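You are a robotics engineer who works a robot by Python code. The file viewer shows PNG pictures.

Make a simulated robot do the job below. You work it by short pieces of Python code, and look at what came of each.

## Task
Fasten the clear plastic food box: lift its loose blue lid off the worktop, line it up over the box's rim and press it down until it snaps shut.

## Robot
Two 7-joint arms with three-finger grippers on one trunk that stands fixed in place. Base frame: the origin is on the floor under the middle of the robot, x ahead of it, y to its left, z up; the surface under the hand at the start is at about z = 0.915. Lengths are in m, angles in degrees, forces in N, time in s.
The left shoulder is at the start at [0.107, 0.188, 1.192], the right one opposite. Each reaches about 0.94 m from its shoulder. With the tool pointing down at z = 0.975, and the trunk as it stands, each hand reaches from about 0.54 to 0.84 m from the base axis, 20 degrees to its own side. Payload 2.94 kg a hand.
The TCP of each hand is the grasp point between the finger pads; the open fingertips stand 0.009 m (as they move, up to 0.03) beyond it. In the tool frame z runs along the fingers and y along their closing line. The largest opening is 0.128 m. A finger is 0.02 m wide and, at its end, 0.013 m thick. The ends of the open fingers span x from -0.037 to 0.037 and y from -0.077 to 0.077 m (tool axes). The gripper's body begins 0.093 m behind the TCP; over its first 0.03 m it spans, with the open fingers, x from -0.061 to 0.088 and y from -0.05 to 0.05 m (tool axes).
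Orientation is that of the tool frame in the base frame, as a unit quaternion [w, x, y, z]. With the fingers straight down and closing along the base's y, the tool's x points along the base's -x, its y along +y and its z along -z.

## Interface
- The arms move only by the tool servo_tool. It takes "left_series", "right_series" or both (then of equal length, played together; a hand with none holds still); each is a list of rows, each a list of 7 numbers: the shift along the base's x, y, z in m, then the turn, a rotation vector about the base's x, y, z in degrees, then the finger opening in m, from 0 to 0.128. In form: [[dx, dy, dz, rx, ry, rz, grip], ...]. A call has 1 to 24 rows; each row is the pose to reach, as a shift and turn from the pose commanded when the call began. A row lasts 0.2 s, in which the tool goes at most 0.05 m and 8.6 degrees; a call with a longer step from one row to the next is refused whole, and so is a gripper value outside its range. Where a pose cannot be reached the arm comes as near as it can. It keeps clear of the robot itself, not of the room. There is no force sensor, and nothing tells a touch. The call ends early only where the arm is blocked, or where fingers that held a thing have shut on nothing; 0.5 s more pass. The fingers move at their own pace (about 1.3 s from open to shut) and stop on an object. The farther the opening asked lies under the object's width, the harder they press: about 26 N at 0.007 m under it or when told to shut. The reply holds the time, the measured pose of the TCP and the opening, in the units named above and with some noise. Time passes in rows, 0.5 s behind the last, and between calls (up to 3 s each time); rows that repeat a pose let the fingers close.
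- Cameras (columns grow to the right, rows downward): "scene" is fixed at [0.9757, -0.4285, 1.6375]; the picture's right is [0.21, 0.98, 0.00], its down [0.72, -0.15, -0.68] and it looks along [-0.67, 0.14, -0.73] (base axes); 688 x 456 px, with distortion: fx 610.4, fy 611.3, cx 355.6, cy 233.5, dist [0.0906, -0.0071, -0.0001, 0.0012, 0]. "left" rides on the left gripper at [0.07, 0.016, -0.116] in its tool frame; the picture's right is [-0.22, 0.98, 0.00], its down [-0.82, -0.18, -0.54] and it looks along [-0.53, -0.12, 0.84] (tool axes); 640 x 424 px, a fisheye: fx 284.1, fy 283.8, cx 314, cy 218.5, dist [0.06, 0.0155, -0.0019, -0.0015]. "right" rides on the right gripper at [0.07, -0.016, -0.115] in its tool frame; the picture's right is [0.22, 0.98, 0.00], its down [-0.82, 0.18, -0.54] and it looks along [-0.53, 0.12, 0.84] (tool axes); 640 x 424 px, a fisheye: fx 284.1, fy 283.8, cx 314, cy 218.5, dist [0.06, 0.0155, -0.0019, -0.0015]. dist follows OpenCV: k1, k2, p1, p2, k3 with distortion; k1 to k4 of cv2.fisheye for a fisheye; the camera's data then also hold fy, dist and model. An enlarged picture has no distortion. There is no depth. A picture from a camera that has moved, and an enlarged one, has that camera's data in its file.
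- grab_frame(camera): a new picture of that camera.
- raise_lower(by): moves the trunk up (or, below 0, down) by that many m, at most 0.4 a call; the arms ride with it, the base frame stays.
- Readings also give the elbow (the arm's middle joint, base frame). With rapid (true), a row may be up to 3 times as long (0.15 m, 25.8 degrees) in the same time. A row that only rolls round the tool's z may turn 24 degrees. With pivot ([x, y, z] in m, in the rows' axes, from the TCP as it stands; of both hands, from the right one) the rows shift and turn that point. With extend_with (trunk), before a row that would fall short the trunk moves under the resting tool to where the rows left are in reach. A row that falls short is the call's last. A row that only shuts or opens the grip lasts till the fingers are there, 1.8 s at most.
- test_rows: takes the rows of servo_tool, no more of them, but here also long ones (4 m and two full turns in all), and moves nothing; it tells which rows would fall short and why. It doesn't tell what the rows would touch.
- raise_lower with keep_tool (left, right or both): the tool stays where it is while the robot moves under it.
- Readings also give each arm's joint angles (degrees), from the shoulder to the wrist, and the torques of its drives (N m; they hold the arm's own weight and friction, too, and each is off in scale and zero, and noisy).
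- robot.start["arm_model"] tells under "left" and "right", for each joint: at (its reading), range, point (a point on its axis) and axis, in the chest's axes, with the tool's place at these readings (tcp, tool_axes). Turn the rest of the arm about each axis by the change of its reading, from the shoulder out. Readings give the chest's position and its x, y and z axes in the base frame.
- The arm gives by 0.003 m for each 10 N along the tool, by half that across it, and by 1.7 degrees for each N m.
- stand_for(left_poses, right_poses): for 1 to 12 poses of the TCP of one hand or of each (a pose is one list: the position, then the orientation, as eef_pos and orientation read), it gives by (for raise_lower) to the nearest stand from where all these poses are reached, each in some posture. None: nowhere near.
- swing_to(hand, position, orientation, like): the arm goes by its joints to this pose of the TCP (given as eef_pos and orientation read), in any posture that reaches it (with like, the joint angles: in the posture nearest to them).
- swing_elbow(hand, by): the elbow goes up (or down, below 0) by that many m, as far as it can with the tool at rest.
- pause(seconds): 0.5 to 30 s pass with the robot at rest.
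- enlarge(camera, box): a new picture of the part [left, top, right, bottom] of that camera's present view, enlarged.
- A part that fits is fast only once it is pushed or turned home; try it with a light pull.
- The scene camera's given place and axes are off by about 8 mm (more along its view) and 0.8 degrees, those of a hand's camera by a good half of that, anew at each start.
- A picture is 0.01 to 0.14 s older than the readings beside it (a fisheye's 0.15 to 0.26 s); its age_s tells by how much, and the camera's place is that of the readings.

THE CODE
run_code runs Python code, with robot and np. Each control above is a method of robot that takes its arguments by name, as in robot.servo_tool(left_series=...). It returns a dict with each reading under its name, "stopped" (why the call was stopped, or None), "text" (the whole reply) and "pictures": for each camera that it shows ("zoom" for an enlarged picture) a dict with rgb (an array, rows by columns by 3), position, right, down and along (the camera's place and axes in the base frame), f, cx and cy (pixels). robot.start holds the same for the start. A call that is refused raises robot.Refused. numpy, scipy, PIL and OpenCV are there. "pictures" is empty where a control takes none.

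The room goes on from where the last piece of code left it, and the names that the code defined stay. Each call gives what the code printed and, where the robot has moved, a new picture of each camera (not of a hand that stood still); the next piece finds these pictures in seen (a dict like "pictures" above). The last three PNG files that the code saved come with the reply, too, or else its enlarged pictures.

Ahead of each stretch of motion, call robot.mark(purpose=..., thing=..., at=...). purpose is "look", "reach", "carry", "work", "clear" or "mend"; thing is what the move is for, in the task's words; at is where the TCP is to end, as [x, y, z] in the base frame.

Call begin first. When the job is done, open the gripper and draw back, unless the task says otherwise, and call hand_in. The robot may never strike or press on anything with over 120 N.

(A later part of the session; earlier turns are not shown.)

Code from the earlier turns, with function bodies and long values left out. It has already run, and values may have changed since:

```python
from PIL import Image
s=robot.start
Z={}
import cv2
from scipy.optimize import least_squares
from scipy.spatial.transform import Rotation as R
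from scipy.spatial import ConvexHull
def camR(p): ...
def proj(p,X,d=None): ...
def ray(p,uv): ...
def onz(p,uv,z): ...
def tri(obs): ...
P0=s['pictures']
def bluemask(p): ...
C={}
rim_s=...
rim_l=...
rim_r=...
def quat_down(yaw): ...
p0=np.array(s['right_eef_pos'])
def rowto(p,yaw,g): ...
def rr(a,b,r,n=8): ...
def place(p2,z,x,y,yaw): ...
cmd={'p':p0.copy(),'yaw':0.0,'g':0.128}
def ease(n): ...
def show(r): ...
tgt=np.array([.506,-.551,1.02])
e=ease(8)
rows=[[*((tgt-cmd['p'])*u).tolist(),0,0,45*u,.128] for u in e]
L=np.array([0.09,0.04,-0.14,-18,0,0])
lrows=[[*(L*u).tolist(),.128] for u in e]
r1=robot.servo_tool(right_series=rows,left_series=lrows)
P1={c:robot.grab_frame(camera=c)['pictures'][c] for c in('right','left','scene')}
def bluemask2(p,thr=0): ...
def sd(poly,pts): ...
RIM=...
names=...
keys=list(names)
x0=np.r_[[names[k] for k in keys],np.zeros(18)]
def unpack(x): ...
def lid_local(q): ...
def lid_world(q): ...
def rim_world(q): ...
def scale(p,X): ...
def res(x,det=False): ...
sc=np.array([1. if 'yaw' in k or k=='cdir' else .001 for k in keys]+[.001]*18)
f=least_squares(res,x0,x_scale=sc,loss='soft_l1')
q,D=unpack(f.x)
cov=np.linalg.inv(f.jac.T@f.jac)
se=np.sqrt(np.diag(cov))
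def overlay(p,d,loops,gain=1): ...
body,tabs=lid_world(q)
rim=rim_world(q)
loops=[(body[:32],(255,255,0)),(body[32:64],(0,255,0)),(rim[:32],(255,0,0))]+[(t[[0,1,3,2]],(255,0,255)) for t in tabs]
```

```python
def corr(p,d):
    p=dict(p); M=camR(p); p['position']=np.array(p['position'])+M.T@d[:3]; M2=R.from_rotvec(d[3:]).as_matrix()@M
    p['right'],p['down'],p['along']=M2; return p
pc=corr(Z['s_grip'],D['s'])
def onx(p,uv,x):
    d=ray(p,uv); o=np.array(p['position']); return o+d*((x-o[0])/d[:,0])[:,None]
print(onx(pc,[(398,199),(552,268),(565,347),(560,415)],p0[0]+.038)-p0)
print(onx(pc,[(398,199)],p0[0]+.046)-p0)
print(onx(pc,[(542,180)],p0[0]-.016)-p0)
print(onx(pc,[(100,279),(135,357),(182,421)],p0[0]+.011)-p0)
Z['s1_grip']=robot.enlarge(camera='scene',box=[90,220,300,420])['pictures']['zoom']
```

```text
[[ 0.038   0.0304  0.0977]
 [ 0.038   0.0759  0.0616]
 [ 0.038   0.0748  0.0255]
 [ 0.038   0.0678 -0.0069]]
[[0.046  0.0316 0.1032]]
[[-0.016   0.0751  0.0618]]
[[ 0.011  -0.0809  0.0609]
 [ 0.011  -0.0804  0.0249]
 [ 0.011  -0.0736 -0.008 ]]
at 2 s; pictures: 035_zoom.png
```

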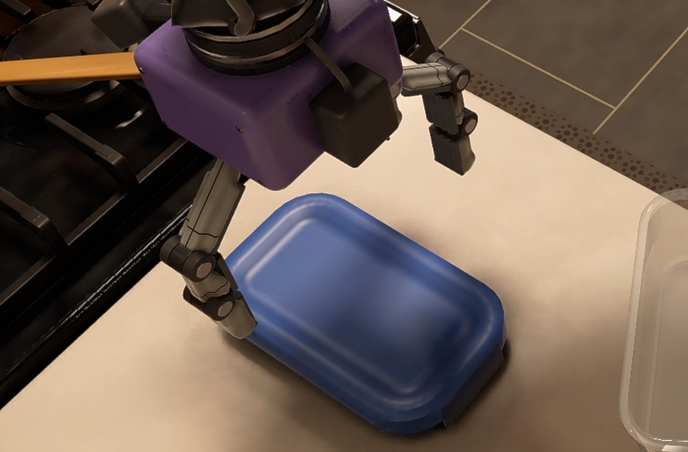

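```python
robot.mark(purpose='reach',thing='blue lid',at=[.508,-.552,.943])
tgt=np.array([.5078,-.5521,.943]); e=ease(5)
d=tgt-cmd['p']
rows=[[*(d*u).tolist(),0,0,.4*u,.128-.012*u] for u in e]+[[*d.tolist(),0,0,.4,.086]]
r2=robot.servo_tool(right_series=rows); show(r2)
cmd['p']=tgt; cmd['yaw']+=.4; cmd['g']=.086
Z['s2']=robot.enlarge(camera='scene',box=[110,270,300,425])['pictures']['zoom']
```

```text
{'stopped': None, 'time_s': 4.3, 'left_eef_pos': [0.5737, -0.0348, 1.0927], 'left_orientation': [0.002, -0.002, 0.988, -0.154], 'left_grip_width': 0.1282, 'left_joint angles': [120.0, 56.1, -64.7, 98.1, -73.8, 84.6, -108.7], 'left_joint torques': [23.63, 4.3, 7.6, -1.6, 0.11, -0.15, -0.08], 'left_elbow': [0.4326, 0.3394, 1.2474], 'right_eef_pos': [0.5092, -0.5515, 0.9431], 'right_orientation': [-0.001, -0.385, 0.923, 0.001], 'right_grip_width': 0.0977, 'right_joint angles': [124.8, 27.3, 112.0, 89.4, 83.5, 82.2, 46.3], 'right_joint torques': [23.57, 4.73, -12.07, -1.71, -0.17, 0.02, 0.06], 'right_elbow': [0.4731, -0.2194, 1.2236], "right joints allow a turn about the tool's z of": [120.0, -60.0], 'trunk travel left (down, up)': [-0.386, 0.161], 'chest position': [0.0586, 0.0006, 1.1798], 'chest axes': [[0.8678, 0.0, -0.4969], [0.0, 1.0, 0.0], [0.4969, 0.0, 0.8678]]}
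at 4 s; pictures: scene, right, 037_zoom.png
```

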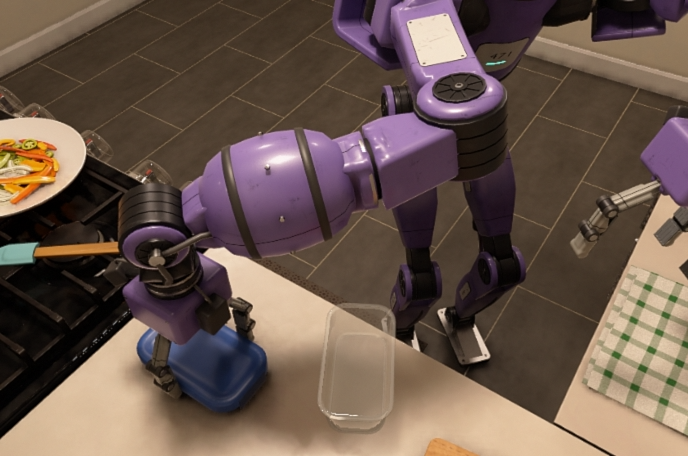

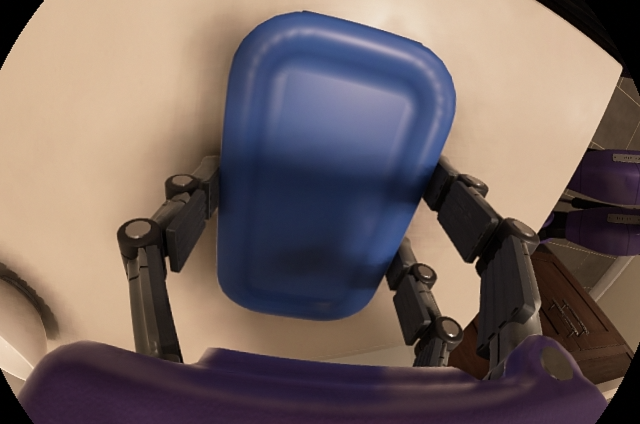

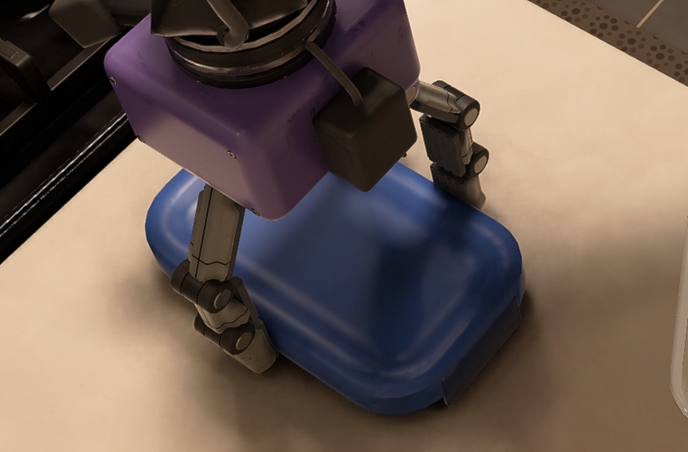

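```python
P2={'right':robot.grab_frame(camera='right')['pictures']['right']}
Z['r2_lid']=robot.enlarge(camera='right',box=[175,4,495,330])['pictures']['zoom']
Z['s2_boxA']=robot.enlarge(camera='scene',box=[302,296,416,372])['pictures']['zoom']
Z['s2_boxB']=robot.enlarge(camera='scene',box=[302,362,416,438])['pictures']['zoom']
```

```text
at 4 s; pictures: 040_zoom.png, 041_zoom.png, 042_zoom.png
```

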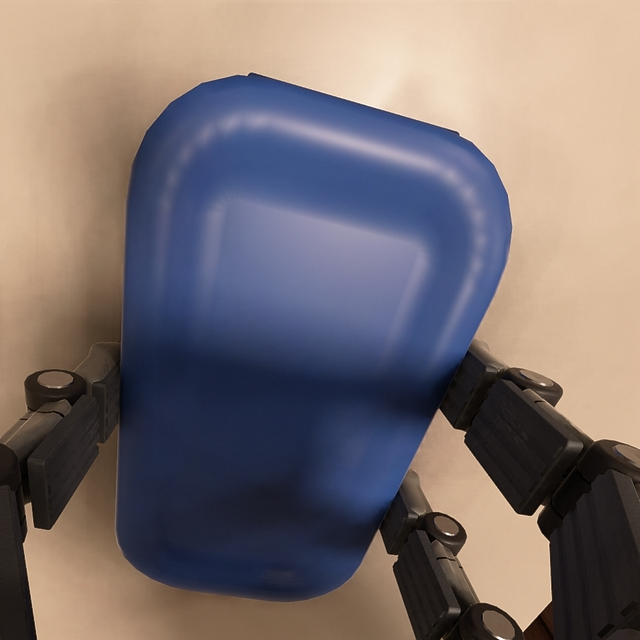

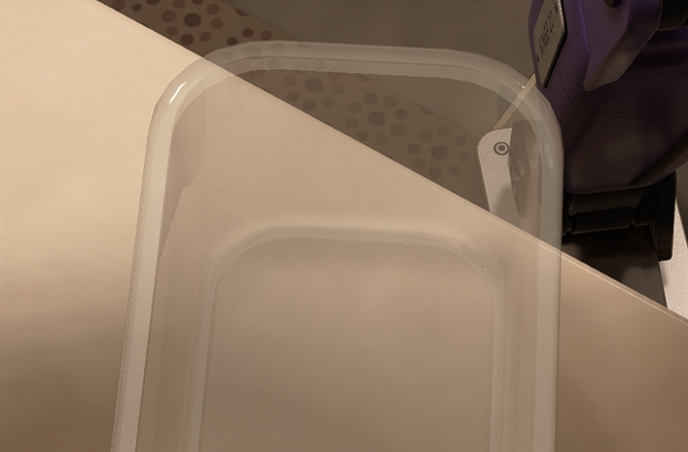

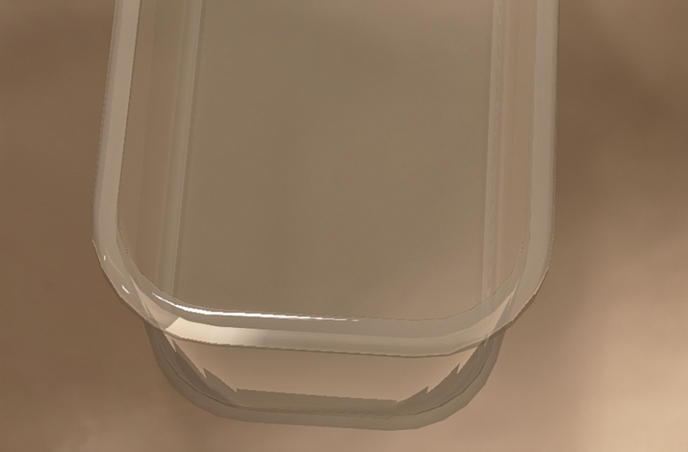

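```python
tgt=np.array([.5775,-.357,1.016]); d=tgt-cmd['p']; dy=-15.3-cmd['yaw']
us=[0,0.01,0.07,0.18,0.31,0.445,0.58,0.715,0.84,0.935,0.985,1]
zs=[.015,.045,.072,.087,.092,.094,.094,.093,.09,.085,.078,d[2]]
rows=[[d[0]*u,d[1]*u,z,0,0,dy*u,.086] for u,z in zip(us,zs)]
t=robot.test_rows(right_series=rows); print(t['text'])
if 'every row' in t['text']:
    robot.mark(purpose='carry',thing='blue lid',at=[.5775,-.357,.99])
    r3=robot.servo_tool(right_series=rows); show(r3)
    cmd['p']=tgt; cmd['yaw']=-15.3
    Z['r3']=robot.enlarge(camera='right',box=[175,4,495,330])['pictures']['zoom']
    Z['s3']=robot.enlarge(camera='scene',box=[270,270,450,445])['pictures']['zoom']
    Z['l3']=robot.enlarge(camera='left',box=[65,100,195,240])['pictures']['zoom']
```

```text
every row is in reach
{'stopped': "stopped in row 2 (right hand): the arm was blocked (arm near the robot's body); the commanded pose is now the measured one", 'time_s': 5.1, 'left_eef_pos': [0.5742, -0.0352, 1.0929], 'left_orientation': [0.002, -0.002, 0.988, -0.154], 'left_grip_width': 0.1282, 'left_joint angles': [120.0, 56.1, -64.7, 98.1, -73.8, 84.6, -108.7], 'left_joint torques': [24.01, 3.9, 7.47, -2.41, 0.11, -0.06, -0.13], 'left_elbow': [0.4326, 0.3394, 1.2474], 'right_eef_pos': [0.5089, -0.5521, 0.9467], 'right_orientation': [-0.001, -0.385, 0.923, 0.001], 'right_grip_width': 0.0977, 'right_joint angles': [125.0, 27.3, 111.6, 89.3, 83.3, 82.6, 46.3], 'right_joint torques': [23.66, 4.58, -12.49, -1.68, -0.27, 0.11, 0.09], 'right_elbow': [0.4693, -0.2213, 1.2237], "right joints allow a turn about the tool's z of": [120.0, -50.0], 'trunk travel left (down, up)': [-0.387, 0.16], 'chest position': [0.06, 0.0006, 1.1793], 'chest axes': [[0.8676, 0.0002, -0.4972], [0.0, 1.0, 0.0003], [0.4972, -0.0003, 0.8676]],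 'stopped in row 2 (right hand)': "the arm was blocked (arm near the robot's body); the commanded pose is now the measured one"}
at 5 s; pictures: scene, right, 045_zoom.png, 046_zoom.png, 047_zoom.png
```

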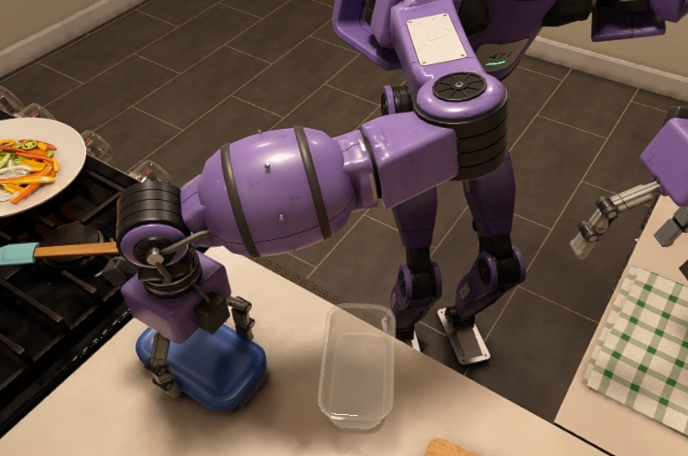

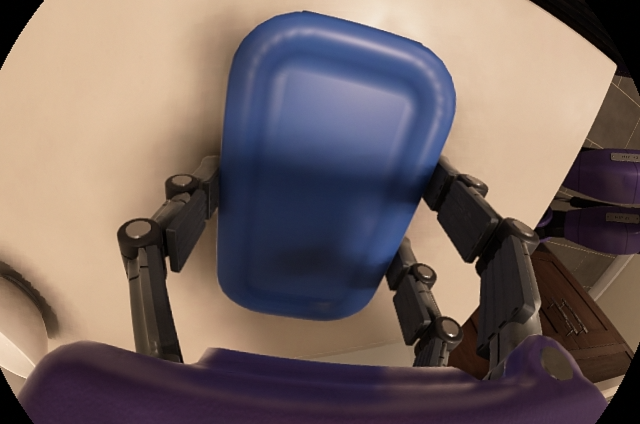

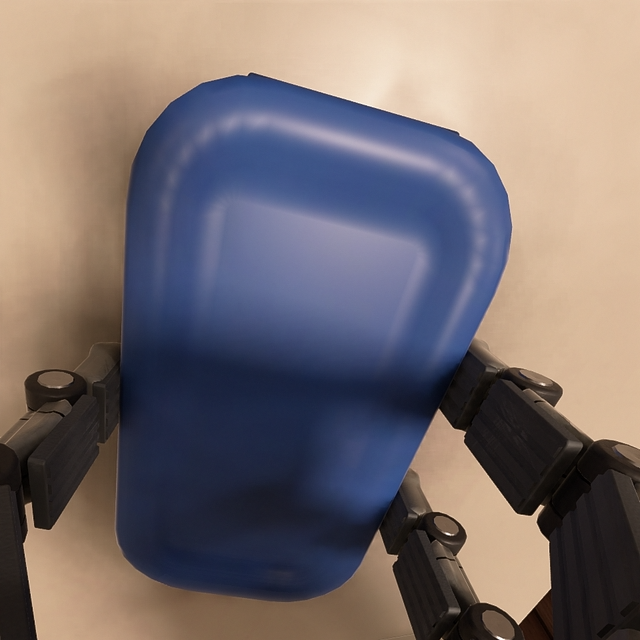

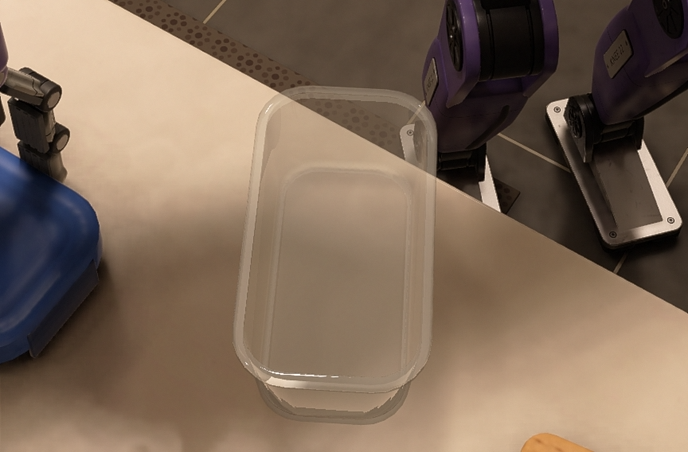

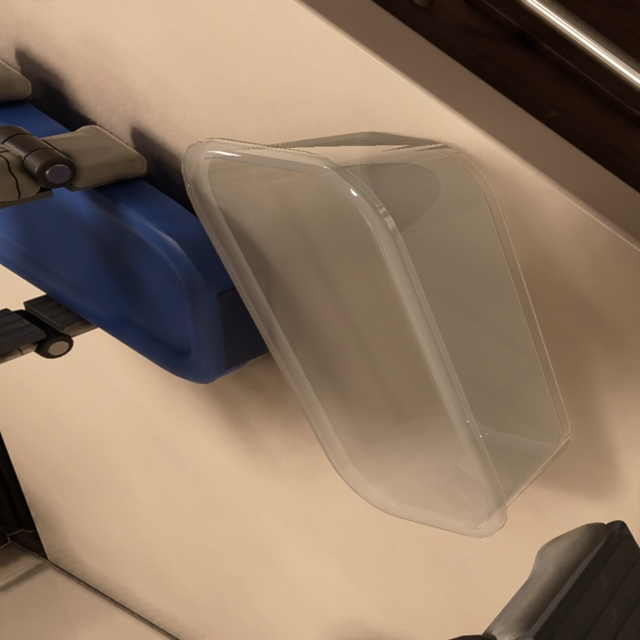

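```python
print(r3['text'])
cmd['p']=np.array(r3['right_eef_pos']); 
def Rq(q): return R.from_quat([q[1],q[2],q[3],q[0]])
def ypr(q): return (Rq(q)*R.from_quat([0,1,0,0]).inv()).as_euler('ZYX',degrees=True)
print(ypr(r3['right_orientation'])); cmd['yaw']=ypr(r3['right_orientation'])[0]
am=s['arm_model']['right']
def fk(j,rd,am=am):
    Rm=np.eye(3); t=np.zeros(3); pts=[]; axs=[]
    for i in range(7):
        p=np.array(am['point'][i]); a=np.array(am['axis'][i]); a=a/np.linalg.norm(a)
        pts.append(Rm@p+t); axs.append(Rm@a)
        Ri=R.from_rotvec(a*np.radians(j[i]-am['at'][i])).as_matrix()
        t=Rm@(p-Ri@p)+t; Rm=Rm@Ri
    A=np.array(rd['chest axes']).T; c=np.array(rd['chest position'])
    return A@(Rm@am['tcp']+t)+c, A@Rm@np.array(am['tool_axes']).T, np.array(pts)@A.T+c, np.array(axs)@A.T
print(fk(r3['right_joint angles'],r3))
def ik(p,yaw,ez,j0,rd):
    Rt=Rq(quat_down(yaw))
    def f(j):
        t,M,pts,_=fk(j,rd); return np.r_[(t-p)*100,(R.from_matrix(M)*Rt.inv()).as_rotvec()*30,(pts[3][2]-ez)*30]
    o=least_squares(f,j0); return o.x,o.cost,fk(o.x,rd)[2][3]
for p,yaw in (([.509,-.552,.947],45),([.509,-.552,1.03],45),([.5775,-.357,1.016],-15),([.5775,-.357,.98],-15)):
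    j=np.array(r3['right_joint angles'])
    for ez in (1.225,1.26,1.3,1.34,1.38,1.41):
        j,c,el=ik(np.array(p),yaw,ez,j,r3); print(p,ez,j.round(0),round(c,4),el)
tgt=np.array([.5785,-.3575,1.016]); d=tgt-cmd['p']; dy=-15.3-cmd['yaw']
zs=[.015,.043,.068,.083,.088,.09,.09,.089,.086,.081,.074,d[2]]
rows=[[d[0]*u,d[1]*u,z,0,0,dy*u,.086] for u,z in zip(us,zs)]
t=robot.test_rows(right_series=rows); print(t['text'])
```

```text
time_s: 5.1
left_eef_pos: [0.5742, -0.0352, 1.0929]
left_orientation: [0.002, -0.002, 0.988, -0.154]
left_grip_width: 0.1282
left_joint angles: [120.0, 56.1, -64.7, 98.1, -73.8, 84.6, -108.7]
left_joint torques: [24.01, 3.9, 7.47, -2.41, 0.11, -0.06, -0.13]
left_elbow: [0.4326, 0.3394, 1.2474]
right_eef_pos: [0.5089, -0.5521, 0.9467]
right_orientation: [-0.001, -0.385, 0.923, 0.001]
right_grip_width: 0.0977
right_joint angles: [125.0, 27.3, 111.6, 89.3, 83.3, 82.6, 46.3]
right_joint torques: [23.66, 4.58, -12.49, -1.68, -0.27, 0.11, 0.09]
right_elbow: [0.4693, -0.2213, 1.2237]
right joints allow a turn about the tool's z of: [120.0, -50.0]
trunk travel left (down, up): [-0.387, 0.16]
chest position: [0.06, 0.0006, 1.1793]
chest axes: [[0.8676, 0.0002, -0.4972], [0.0, 1.0, 0.0003], [0.4972, -0.0003, 0.8676]]
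stopped in row 2 (right hand): the arm was blocked (arm near the robot's body); the commanded pose is now the measured one
[45.2839  0.0616  0.1499]
(array([ 0.5102, -0.5516,  0.9471]), array([[-0.7043, -0.7098, -0.0021],
       [-0.7099,  0.7043,  0.0016],
       [ 0.0004,  0.0025, -1.    ]]), array([[ 0.0774, -0.125 ,  1.1693],
       [ 0.1088, -0.1879,  1.1886],
       [ 0.2174, -0.1881,  1.2009],
       [ 0.471 , -0.2193,  1.2253],
       [ 0.5048, -0.3255,  1.2148],
       [ 0.5107, -0.552 ,  1.185 ],
       [ 0.5106, -0.5519,  1.1301]]), array([[ 0.1469, -0.9554,  0.2561],
       [ 0.1085, -0.2417, -0.9642],
       [ 0.9937, -0.0009,  0.112 ],
       [ 0.1112,  0.1324, -0.9849],
       [ 0.0261, -0.9911, -0.1303],
       [ 0.9996,  0.0266, -0.0021],
       [-0.0021,  0.0016, -1.    ]]))
[0.509, -0.552, 0.947] 1.225 [125.  27. 112.  90.  84.  83.  46.] 0.0 [ 0.471  -0.2191  1.225 ]
[0.509, -0.552, 0.947] 1.26 [130.  30. 117.  89.  77.  76.  47.] 0.0 [ 0.4651 -0.226   1.26  ]
[0.509, -0.552, 0.947] 1.3 [137.  34. 124.  89.  69.  68.  50.] 0.0 [ 0.4532 -0.2398  1.3   ]
[0.509, -0.552, 0.947] 1.34 [144.  39. 131.  89.  59.  60.  54.] 0.0 [ 0.4338 -0.2619  1.34  ]
[0.509, -0.552, 0.947] 1.38 [152.  47. 140.  89.  42.  51.  64.] 0.0 [ 0.4016 -0.2985  1.38  ]
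[0.509, -0.552, 0.947] 1.41 [162.  59. 151.  88.  13.  43.  84.] 0.0 [ 0.3467 -0.3599  1.41  ]
[0.509, -0.552, 1.03] 1.225 [124.  27.  97.  88.  85.  97.  46.] 0.0 [ 0.471  -0.2195  1.225 ]
[0.509, -0.552, 1.03] 1.26 [130.  28. 103.  88.  79.  90.  47.] 0.0 [ 0.466  -0.2174  1.26  ]
[0.509, -0.552, 1.03] 1.3 [136.  30. 110.  88.  72.  83.  49.] 0.0 [ 0.4556 -0.2204  1.3   ]
[0.509, -0.552, 1.03] 1.34 [143.  33. 117.  88.  63.  75.  52.] 0.0 [ 0.4396 -0.2297  1.34  ]
[0.509, -0.552, 1.03] 1.38 [151.  38. 124.  88.  53.  67.  57.] 0.0 [ 0.4162 -0.2476  1.38  ]
[0.509, -0.552, 1.03] 1.41 [157.  42. 130.  87.  42.  61.  64.] 0.0 [ 0.3909 -0.2696  1.41  ]
[0.5775, -0.357, 1.016] 1.225 [131.   1. 102.  99.  84.  94. 123.] 0.0 [ 0.4445 -0.0482  1.225 ]
[0.5775, -0.357, 1.016] 1.26 [137.   2. 109.  99.  80.  88. 124.] 0.0 [ 0.4395 -0.0491  1.26  ]
[0.5775, -0.357, 1.016] 1.3 [143.   5. 117.  99.  74.  81. 126.] 0.0 [ 0.4318 -0.0561  1.3   ]
[0.5775, -0.357, 1.016] 1.34 [149.   9. 125.  99.  67.  73. 128.] 0.0 [ 0.4217 -0.0703  1.34  ]
[0.5775, -0.357, 1.016] 1.38 [155.  14. 134.  98.  59.  65. 133.] 0.0 [ 0.4084 -0.0936  1.38  ]
[0.5775, -0.357, 1.016] 1.41 [160.  19. 140.  98.  50.  59. 138.] 0.0 [ 0.3955 -0.1195  1.41  ]
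[0.5775, -0.357, 0.98] 1.225 [131.   1. 108. 100.  85.  88. 123.] 0.0 [ 0.4441 -0.0471  1.225 ]
[0.5775, -0.357, 0.98] 1.26 [137.   3. 115. 100.  80.  82. 124.] 0.0 [ 0.4405 -0.0515  1.26  ]
[0.5775, -0.357, 0.98] 1.3 [143.   6. 123.  99.  74.  74. 126.] 0.0 [ 0.4344 -0.0626  1.3   ]
[0.5775, -0.357, 0.98] 1.34 [149.  11. 131.  99.  67.  67. 129.] 0.0 [ 0.4256 -0.0815  1.34  ]
[0.5775, -0.357, 0.98] 1.38 [155.  17. 140.  99.  57.  58. 134.] 0.0 [ 0.4131 -0.1108  1.38  ]
[0.5775, -0.357, 0.98] 1.41 [159.  24. 147.  99.  47.  52. 140.] 0.0 [ 0.3999 -0.1437  1.41  ]
every row is in reach
at 5 s; pictures: scene
```

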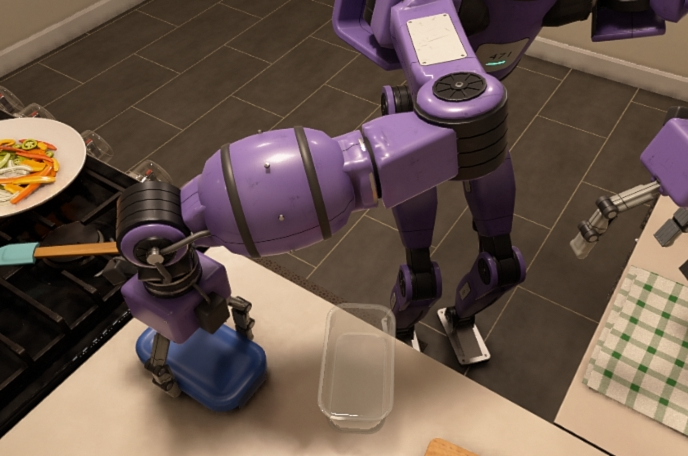

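```python
us=[0,0,0.005,0.03,0.09,0.18,0.29,0.41,0.53,0.65,0.76,0.86,0.94,0.985,1]
zs=[.006,.019,.037,.056,.072,.083,.088,.09,.09,.089,.087,.084,.079,.073,d[2]]
rows=[[d[0]*u,d[1]*u,z,0,0,dy*u,.086] for u,z in zip(us,zs)]
t=robot.test_rows(right_series=rows); print(t['text'])
if 'every row' in t['text']:
    robot.mark(purpose='carry',thing='blue lid',at=[.5785,-.3575,.99])
    r4=robot.servo_tool(right_series=rows); show(r4)
    if r4['stopped'] is None:
        cmd['p']=tgt; cmd['yaw']=-15.3
    else:
        cmd['p']=np.array(r4['right_eef_pos']); cmd['yaw']=ypr(r4['right_orientation'])[0]
    Z['r4']=robot.enlarge(camera='right',box=[175,4,495,330])['pictures']['zoom']
    Z['s4']=robot.enlarge(camera='scene',box=[270,270,450,445])['pictures']['zoom']
    Z['l4']=robot.enlarge(camera='left',box=[65,100,195,240])['pictures']['zoom']
```

```text
every row is in reach
{'stopped': None, 'time_s': 8.6, 'left_eef_pos': [0.5737, -0.0349, 1.0933], 'left_orientation': [0.002, -0.002, 0.988, -0.154], 'left_grip_width': 0.1282, 'left_joint angles': [120.0, 56.1, -64.7, 98.1, -73.8, 84.6, -108.7], 'left_joint torques': [23.39, 4.38, 7.32, -1.89, 0.09, -0.21, -0.09], 'left_elbow': [0.4326, 0.3394, 1.2474], 'right_eef_pos': [0.5796, -0.3571, 1.0166], 'right_orientation': [0.0, 0.135, 0.991, 0.003], 'right_grip_width': 0.0977, 'right_joint angles': [123.2, 0.0, 92.1, 98.2, 90.4, 103.2, 123.4], 'right_joint torques': [27.47, 6.58, -11.81, -0.05, -0.01, 0.1, 0.0], 'right_elbow': [0.4459, -0.0591, 1.1794], "right joints allow a turn about the tool's z of": [40.0, -290.0], 'trunk travel left (down, up)': [-0.387, 0.16], 'chest position': [0.0596, 0.0009, 1.1794], 'chest axes': [[0.8678, 0.0001, -0.4969], [0.0, 1.0, 0.0001], [0.4969, 0.0, 0.8678]]}
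at 9 s; pictures: scene, right, 053_zoom.png, 054_zoom.png, 055_zoom.png
```

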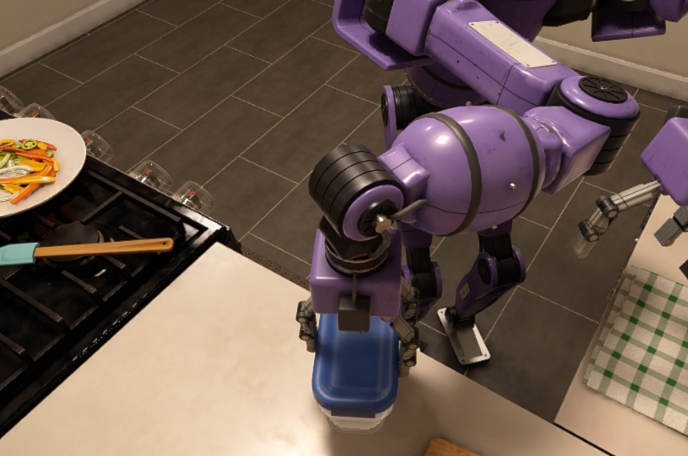

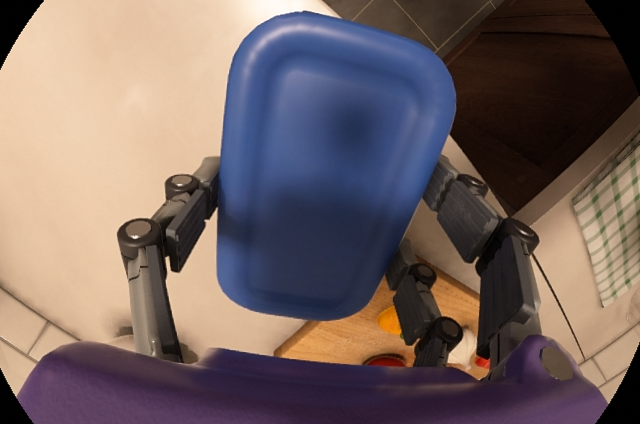

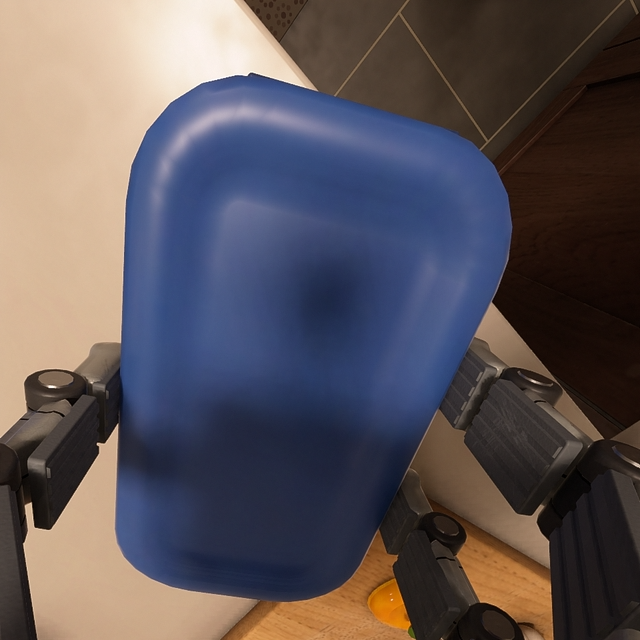

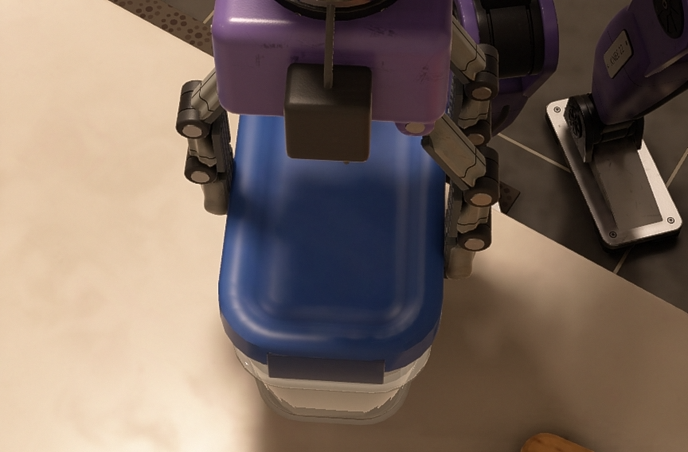

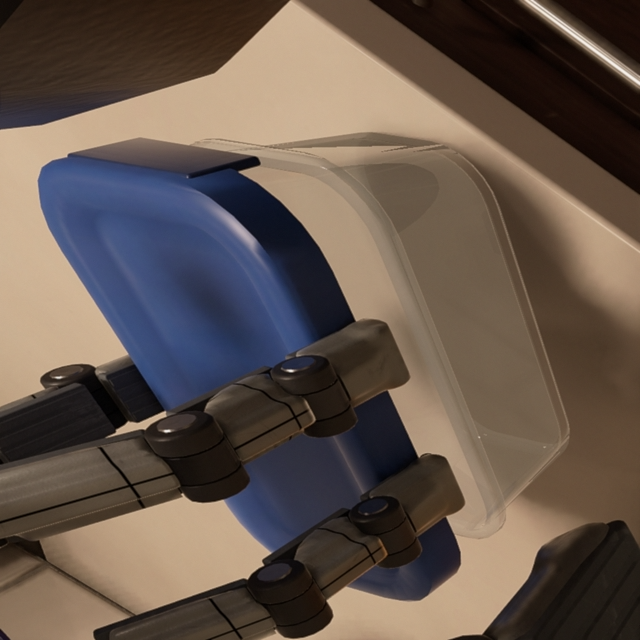

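```python
for k in('l1_box','l3','l4','r4','r2_lid'): print(k,Z[k]['position'],Z[k]['along'],Z[k]['right'])
for a in('position','right','down','along'):
    m=np.mean([Z[k][a] for k in('l1_box','l3','l4')],0)
    for k in('l1_box','l3','l4'): Z[k][a]=m
Z['s4B']=robot.enlarge(camera='scene',box=[302,362,416,438])['pictures']['zoom']
def enh(im,box,k=3):
    c=im[box[1]:box[3],box[0]:box[2]]; c=cv2.resize(c,None,fx=k,fy=k,interpolation=cv2.INTER_CUBIC).astype(float)
    b=cv2.GaussianBlur(c,(0,0),15); o=np.clip(b*.9+15+(c-b)*3,0,255).astype(np.uint8)
    for x in range((box[0]//50+1)*50,box[2],50):
        for y in range((box[1]//50+1)*50,box[3],50):
            pt=(int((x-box[0]+.5)*k),int((y-box[1]+.5)*k)); cv2.drawMarker(o,pt,(0,255,0),cv2.MARKER_CROSS,7,1); cv2.putText(o,f'{x},{y}',(pt[0]+3,pt[1]-3),0,.3,(0,255,0))
    return o
Image.fromarray(enh(Z['l3']['rgb'],[170,120,590,550],2)).save('a.png')
Image.fromarray(np.vstack([Z['s2_boxB']['rgb'],Z['s4B']['rgb']])).save('b.png')
Image.fromarray(enh(Z['l4']['rgb'],[20,110,420,350],3)).save('c.png')
```

```text
l1_box [0.5032 0.016  1.1998] [ 0.5313 -0.3656 -0.7643] [ 0.21    0.9308 -0.2992]
l3 [0.5033 0.0163 1.1992] [ 0.5314 -0.3649 -0.7645] [ 0.2098  0.931  -0.2986]
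l4 [0.5028 0.0166 1.1996] [ 0.5317 -0.3652 -0.7641] [ 0.2101  0.9309 -0.2988]
r4 [ 0.5071 -0.3559  1.1333] [ 0.539  -0.0261 -0.8419] [0.0543 0.9985 0.0039]
r2_lid [ 0.4703 -0.6143  1.0581] [ 0.2875  0.4579 -0.8413] [-0.8447  0.5352  0.0027]
at 9 s; pictures: a.png, b.png, c.png
```

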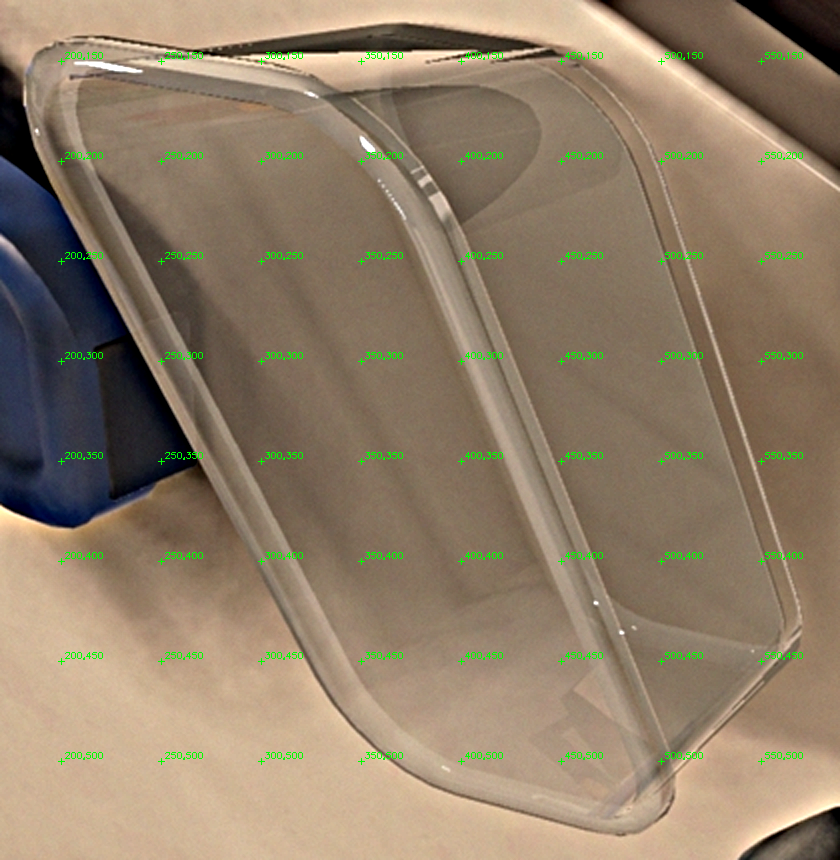

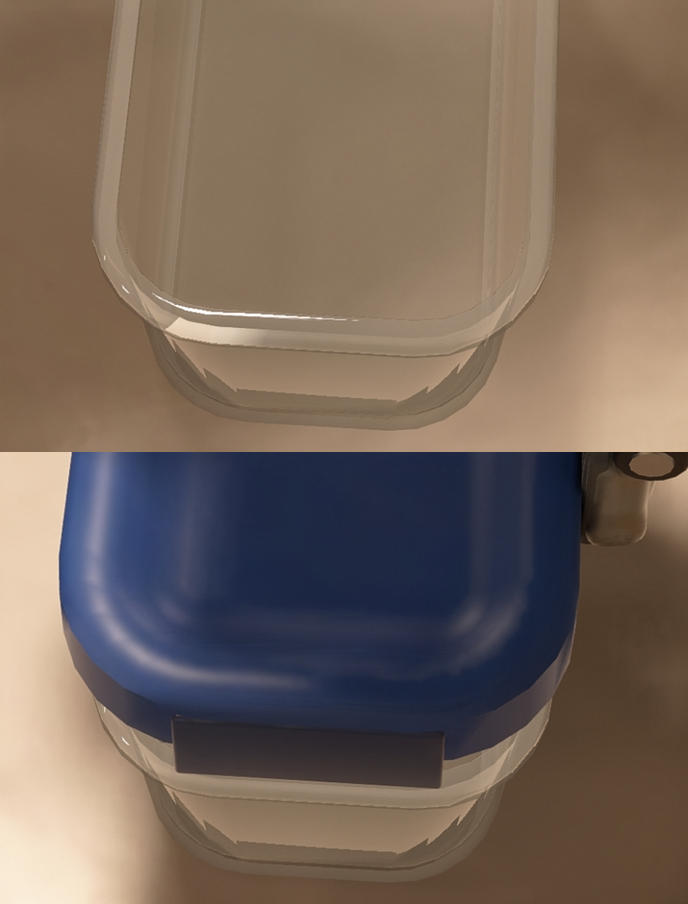

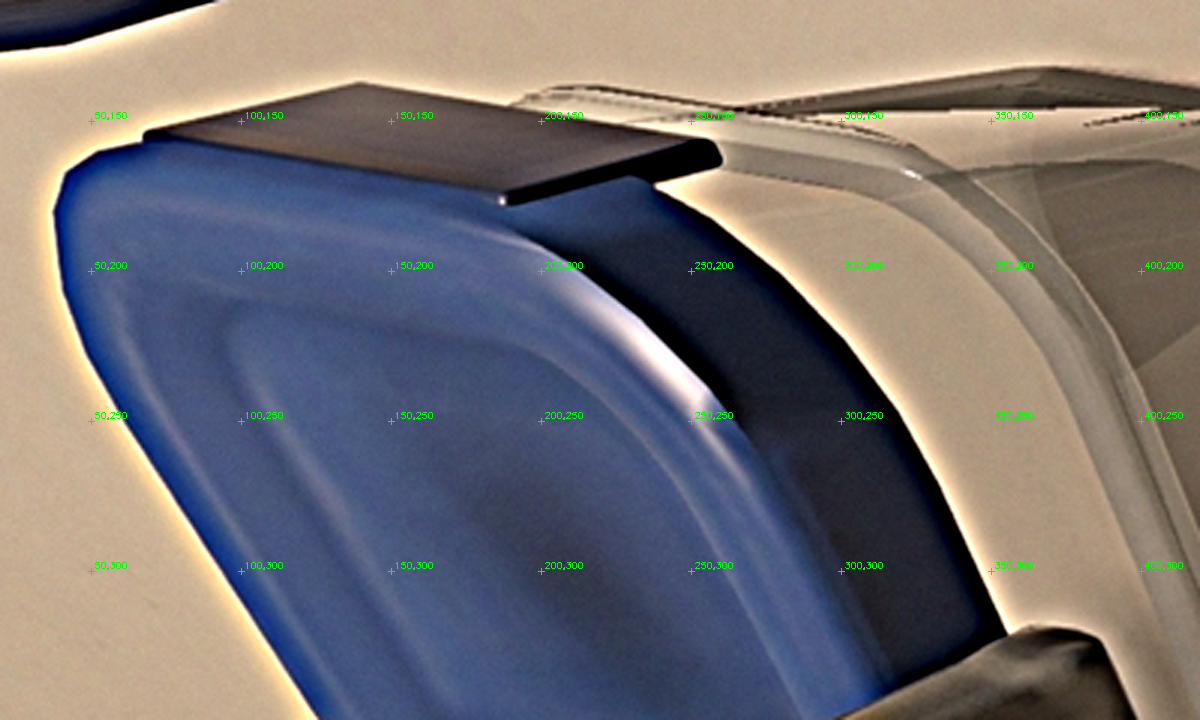

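```python
A=lambda pts,o,k:(np.array(pts,float)+.5)/k-.5+o
RIM['l3']=A([(24,100),(27,72),(42,50),(60,40),(80,36),(150,44),(250,58),(36,145),(80,235),(130,332),(190,452),(250,565),(300,660),(338,722),(385,768),(440,792),(520,813),(590,831),(625,835),(660,821),(674,798),(655,725),(600,585),(540,432),(470,255),(430,178),(385,124)],[170,120],2)
RIM['s2_boxA']=[(111,450),(125,330),(140,200),(150,122),(166,88),(200,60),(235,46),(275,40),(350,44),(440,48),(490,58),(525,77),(550,104),(562,140),(562,200),(560,300),(557,440)]
RIM['s2_boxB']=[(115,10),(104,110),(93,215),(92,245),(103,278),(130,310),(170,333),(215,345),(300,350),(400,356),(445,355),(490,338),(525,308),(548,268),(553,220),(556,110),(558,10)]
for k in ['r2_lid']:
    m=bluemask2(Z[k],3); c=max(cv2.findContours(m,cv2.RETR_EXTERNAL,cv2.CHAIN_APPROX_NONE)[0],key=len)[:,0].astype(float)[::16]
    inh=c[((c[:,1]<335)|((c[:,1]>450)&(c[:,0]<200))|(c[:,1]>545))]
H={'r4':inh,
 'l4':np.r_[A([(130,143),(98,151),(65,173),(54,210),(61,285),(85,353),(140,450),(220,572),(310,708),(680,198),(715,219),(780,271),(845,339),(900,410),(943,490),(1000,620)],[20,110],3),[(236,520),(258,543),(350,585),(390,597),(420,600),(440,589),(457,574),(460,560),(452,533),(400,418),(412,447)]],
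 's4B':np.array([(69,460),(64,510),(59,565),(60,610),(65,640),(76,672),(108,712),(150,737),(470,757),(495,748),(540,714),(568,670),(576,625),(580,580)],float)-[0,452],
 's4':np.array([(238,125),(222,260),(218,295),(443,290)],float)}
names2={k:q[k] for k in keys if k!='cdir'}; names2.update(tx0=.086,tx1=.0855,tzb=0.,hx=.579,hy=-.3575,hz=.989,hyaw=-15.3,hpitchyaw=0,hrollyaw=0,bi=.001,lsl=0.)
keys=list(names2); n=len(keys)
views=['r0','r1','r4','l0','l1']
vw={'r_lid':'r0','r_box':'r0','r_all':'r0','r1_lid':'r1','r1_box':'r1','r4':'r4','l_lid':'l0','l_box':'l0','l1_box':'l1','l3':'l1','l4':'l1'}
x0=np.r_[[names2[k] for k in keys],D['s'],D['r'],D['l'],np.zeros(6*len(views))]
def dcam(x,k):
    q,D=unpack(x); d=D[k[0]].copy(); v=vw.get(k,k)
    if v in views: i=n+18+6*views.index(v); d=d+x[i:i+6]
    return d
def lid_local(q):
    g=lambda e:rr(q['la']-e,q['lb']-e,q['lr']-e,7)
    f=lambda p,z:np.c_[p,np.full(len(p),z)]
    body=np.r_[f(g(q['lsl']),q['z0']),f(g(0),q['z1']),f(g(.3*q['ins']),q['z1']+.7*(q['z2']-q['z1'])),f(g(q['ins']),q['z2'])]
    tabs=[np.array([[sg*(xx-dd),sy*q['tw'],zz] for dd in(0,.002) for xx,zz in((q['tx0'],q['tzb']),(q['tx1'],q['tz'])) for sy in(1,-1)]) for sg in(1,-1)]
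    return body,tabs
def lid_at(q,h):
    body,tabs=lid_local(q); r=R.from_euler('ZYX',h[3:],degrees=True); t=np.array(h[:3])
    return r.apply(body)+t,[r.apply(a)+t for a in tabs]
def rim_world(q):
    z=q['zt']+q['bz']; g=lambda e,zz:place(rr(q['ba']-e,q['bb']-e,q['br']-e,7),zz,q['bx'],q['by'],q['byaw'])
    return np.r_[g(q['bi'],z),g(0,z-.001),g(0,z-q['bt'])]
hk=['hx','hy','hz','hyaw','hpitchyaw','hrollyaw']
def res(x,det=False):
    q,D=unpack(x); out={}
    body,tabs=lid_world(q)
    for k,c in C.items():
        p=Z[k]; d=dcam(x,k)
        out[k]=np.min([sd(proj(p,a,d),c) for a in [body]+tabs],0)*scale(p,body)/.0007
    rim=rim_world(q)
    for k,c in RIM.items():
        p=Z[k]; out[k]=sd(proj(p,rim,dcam(x,k)),np.array(c,float))*scale(p,rim)/(.0003 if k in('l3','s2_boxA','s2_boxB') else .0007)
    for k,t,idx,uv in (('s_lid',0,[2,0,3,1],[(549,266),(556,295),(462,366),(470,398)]),('l_lid',0,[2,0,3,1],[(549,388),(575,371),(535,456),(561,437)]),('r_lid',1,[3,2,0],[(133,199),(252,120),(256,104)]),('r1_lid',1,[3,2],[(269,62),(456,111)])):
        out['t'+k]=((proj(Z[k],tabs[t][idx],dcam(x,k))-uv)*scale(Z[k],body)/.0007).ravel()
    hb,ht=lid_at(q,[q[k] for k in hk])
    for k,c in H.items():
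        p=Z[k]; d=dcam(x,k)
        out['h'+k]=np.min([sd(proj(p,a,d),c) for a in [hb]+ht],0)*scale(p,hb)/.0003
    for k,t,idx,uv in (('s4B',0,[3,2,1,0],np.array([(172,719),(445,733),(176,772),(442,788)])-[0,452]),('l4',1,[3,1,2,0],A([(144,132),(360,82),(503,194),(712,139)],[20,110],3)),('r4',1,[3,2],[(250,73),(459,132)])):
        out['ht'+k]=((proj(Z[k],ht[t][idx],dcam(x,k))-uv)*scale(Z[k],hb)/.0004).ravel()
    cc=np.array([[q['ccx'],q['ccy'],q['zt']]])
    out['cc']=np.concatenate([((proj(p,cc,dcam(x,c))-uv)/sg).ravel() for p,c,uv,sg in((P0['scene'],'s',(217,241),1),(Z['r_all'],'r0',(365,126),1.5),(P0['left'],'l0',(46,81),1),(P1['left'],'l1',(41,22),1.5),(P1['right'],'r1',(546,50),1.5))])
    out['prior']=np.r_[D['s'][:3]/[.005,.005,.008],D['s'][3:]/np.radians(.5),D['r'][:3]/.003,D['r'][3:]/np.radians(.3),D['l'][:3]/.003,D['l'][3:]/np.radians(.3),(q['zt']-.915)/.002,(q['ins']-.006)/.002,(q['bt']-.004)/.002,(q['z2']-q['z1']-.004)/.003,q['tzb']/.0005,(q['bi']-.001)/.001,q['lsl']/.001,q['hpitchyaw']/.5,q['hrollyaw']/.5,(q['hz']-q['zt']-.0735)/.0006]
    out['vp']=(x[n+18:].reshape(-1,6)/np.r_[[.0004]*3,[np.radians(.07)]*3]).ravel()
    return out if det else np.concatenate(list(out.values()))
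sc=np.array([1. if 'yaw' in k else .001 for k in keys]+[.001]*(18+6*len(views)))
f=least_squares(res,x0,x_scale=sc,loss='soft_l1',max_nfev=40); q,D=unpack(f.x); XF=f.x
cov=np.linalg.inv(f.jac.T@f.jac); se=np.sqrt(np.diag(cov))
for k,e_ in zip(keys,se): print(k,round(q[k],4),round(e_,4))
for c in D: print(c,D[c][:3],np.degrees(D[c][3:]))
print({k:round(float(np.sqrt((v**2).mean())),2) for k,v in res(f.x,True).items()})
for a,b in(('hx','bx'),('hy','by'),('hyaw','byaw')):
    i,j=keys.index(a),keys.index(b); print(a,'lid-box',q[a]-q[b],np.sqrt(cov[i,i]+cov[j,j]-2*cov[i,j]))
hb,ht=lid_at(q,[q[k] for k in hk]); rim=rim_world(q)
loops=[(hb[:28],(255,255,0)),(hb[28:56],(0,255,0)),(rim[56:],(255,0,0))]+[(t[[0,1,3,2]],(255,0,255)) for t in ht]
Image.fromarray(np.hstack([overlay(Z[k],dcam(XF,k),loops) for k in('l4','r4')])).save('a.png')
Image.fromarray(np.hstack([overlay(Z[k],dcam(XF,k),loops) for k in('s4','s4B')])).save('b.png')
```

```text
zt 0.9165 0.0018
lx 0.5073 0.0008
ly -0.5531 0.0008
lyaw 45.1803 0.1654
la 0.0849 0.0003
lb 0.0487 0.0002
lr 0.029 0.0003
z0 0.0095 0.0006
z1 0.0242 0.0006
z2 0.0271 0.0008
ins 0.0074 0.0019
tw 0.0246 0.0001
tx0 0.085 0.0003
tx1 0.0854 0.0003
tz 0.021 0.0006
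bx 0.5775 0.0008
by -0.3579 0.0008
byaw -15.2645 0.1941
ba 0.0809 0.0003
bb 0.0451 0.0002
br 0.0257 0.0004
bz 0.0609 0.0007
bt 0.0053 0.0003
ccx 0.2912 0.0012
ccy -0.5272 0.0013
tzb 0.0002 0.0005
hx 0.578 0.0008
hy -0.3586 0.0008
hz 0.992 0.0018
hyaw -15.3269 0.182
hpitchyaw 0.4369 0.1213
hrollyaw -0.5005 0.204
bi 0.0011 0.0004
lsl 0.0001 0.0002
s [-0.0095 -0.0028  0.0023] [0.2916 0.4931 0.0276]
r [-0.0014  0.0002 -0.0021] [ 0.3405 -0.0662 -0.0333]
l [-0.0027 -0.0014  0.0049] [-0.1673  0.0517 -0.0756]
{'s_lid': 1.56, 'r_lid': 1.12, 'l_lid': 1.86, 'r1_lid': 0.19, 's_box': 0.47, 'l_box': 0.87, 'r_box': 0.56, 'l1_box': 1.78, 'r1_box': 0.76, 'l3': 1.42, 's2_boxA': 0.43, 's2_boxB': 0.65, 'ts_lid': 0.79, 'tl_lid': 0.87, 'tr_lid': 1.08, 'tr1_lid': 0.25, 'hr4': 0.51, 'hl4': 1.2, 'hs4B': 0.84, 'hs4': 0.7, 'hts4B': 1.38, 'htl4': 0.73, 'htr4': 0.3, 'cc': 0.65, 'prior': 0.96, 'vp': 0.53}
hx lid-box 0.00054977824430813 0.00016075644776968913
hy lid-box -0.0006927109251758656 0.00023468391873681068
hyaw lid-box -0.062384241774852356 0.15717156366182916
at 9 s; pictures: a.png, b.png
```

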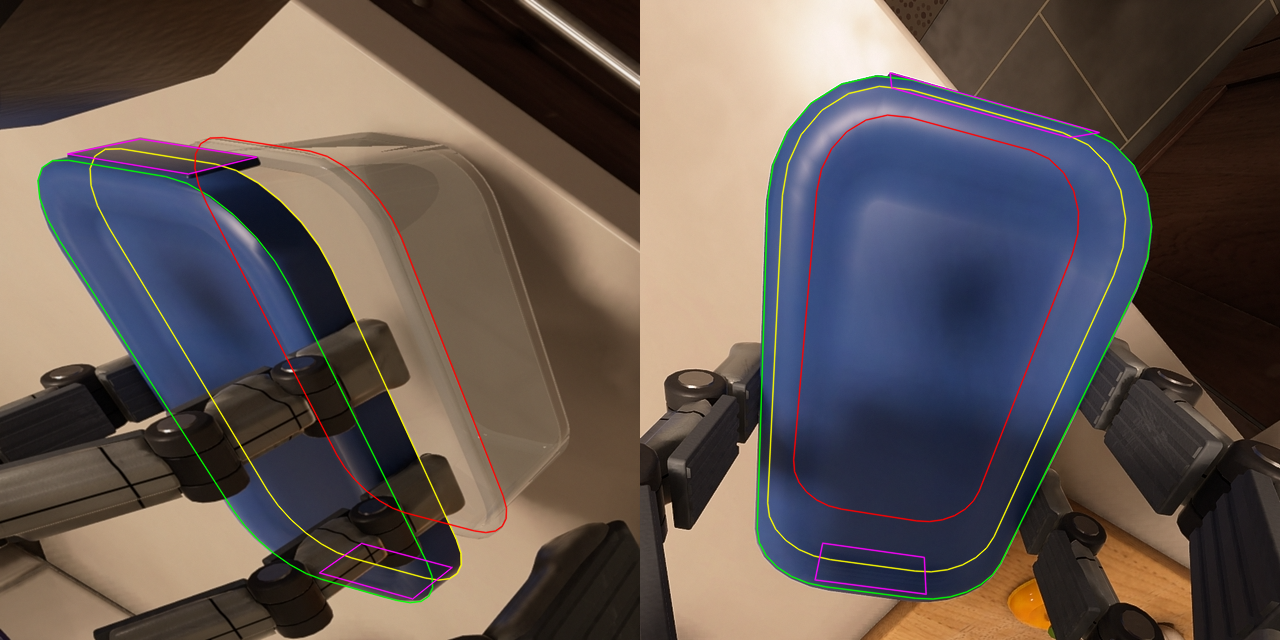

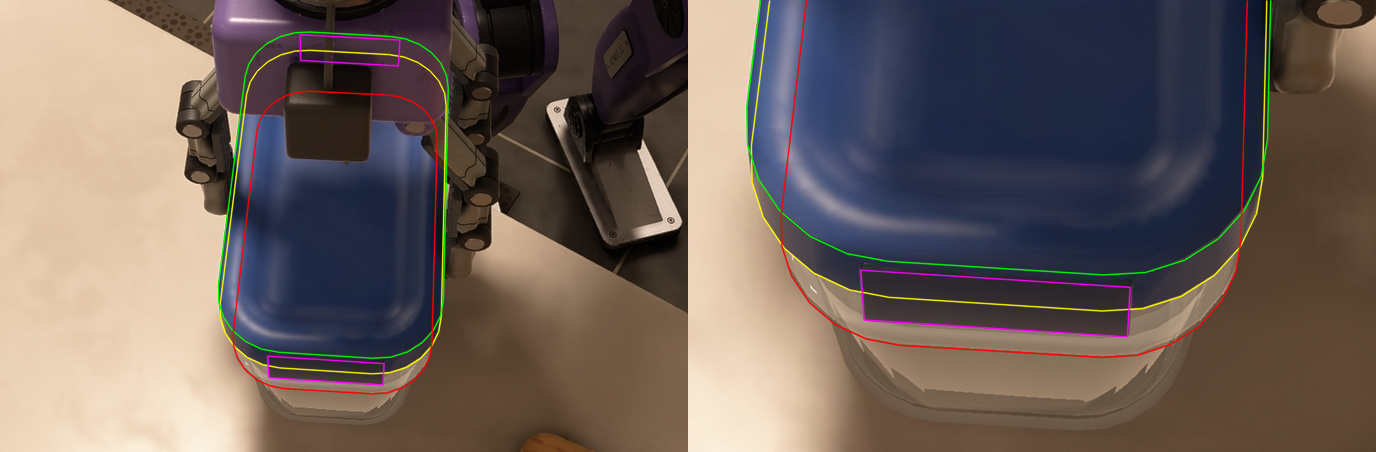

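```python
robot.mark(purpose='carry',thing='blue lid',at=[.578,-.357,.988])
d=np.array([-.0006,.0006,-.028]); rows=[[*(d*u).tolist(),0.2*u,-0.2*u,0,.086] for u in ease(5)]
r5=robot.servo_tool(right_series=rows); show(r5); cmd['p']=cmd['p']+d
def shots(n):
    Z[f'r{n}']=robot.enlarge(camera='right',box=[175,4,495,330])['pictures']['zoom']
    Z[f's{n}']=robot.enlarge(camera='scene',box=[302,362,416,438])['pictures']['zoom']
    Z[f'l{n}']=robot.enlarge(camera='left',box=[65,100,195,240])['pictures']['zoom']
shots(5)
```

```text
{'stopped': None, 'time_s': 9.8, 'left_eef_pos': [0.5738, -0.0348, 1.0931], 'left_orientation': [0.002, -0.002, 0.988, -0.154], 'left_grip_width': 0.1282, 'left_joint angles': [119.9, 56.1, -64.8, 98.1, -73.8, 84.6, -108.7], 'left_joint torques': [23.57, 4.32, 7.34, -1.75, 0.11, -0.17, -0.11], 'left_elbow': [0.4326, 0.3394, 1.2474], 'right_eef_pos': [0.5782, -0.3555, 0.9883], 'right_orientation': [0.0, 0.135, 0.991, 0.003], 'right_grip_width': 0.0977, 'right_joint angles': [122.3, -1.3, 95.4, 99.4, 91.9, 99.9, 123.4], 'right_joint torques': [27.03, 6.18, -12.71, 0.83, -0.03, 0.07, -0.05], 'right_elbow': [0.4471, -0.0517, 1.1704], "right joints allow a turn about the tool's z of": [40.0, -290.0], 'trunk travel left (down, up)': [-0.387, 0.16], 'chest position': [0.0595, 0.001, 1.1798], 'chest axes': [[0.8681, 0.0, -0.4965], [0.0, 1.0, 0.0], [0.4965, 0.0, 0.8681]]}
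at 10 s; pictures: scene, right, 059_zoom.png, 060_zoom.png, 061_zoom.png
```

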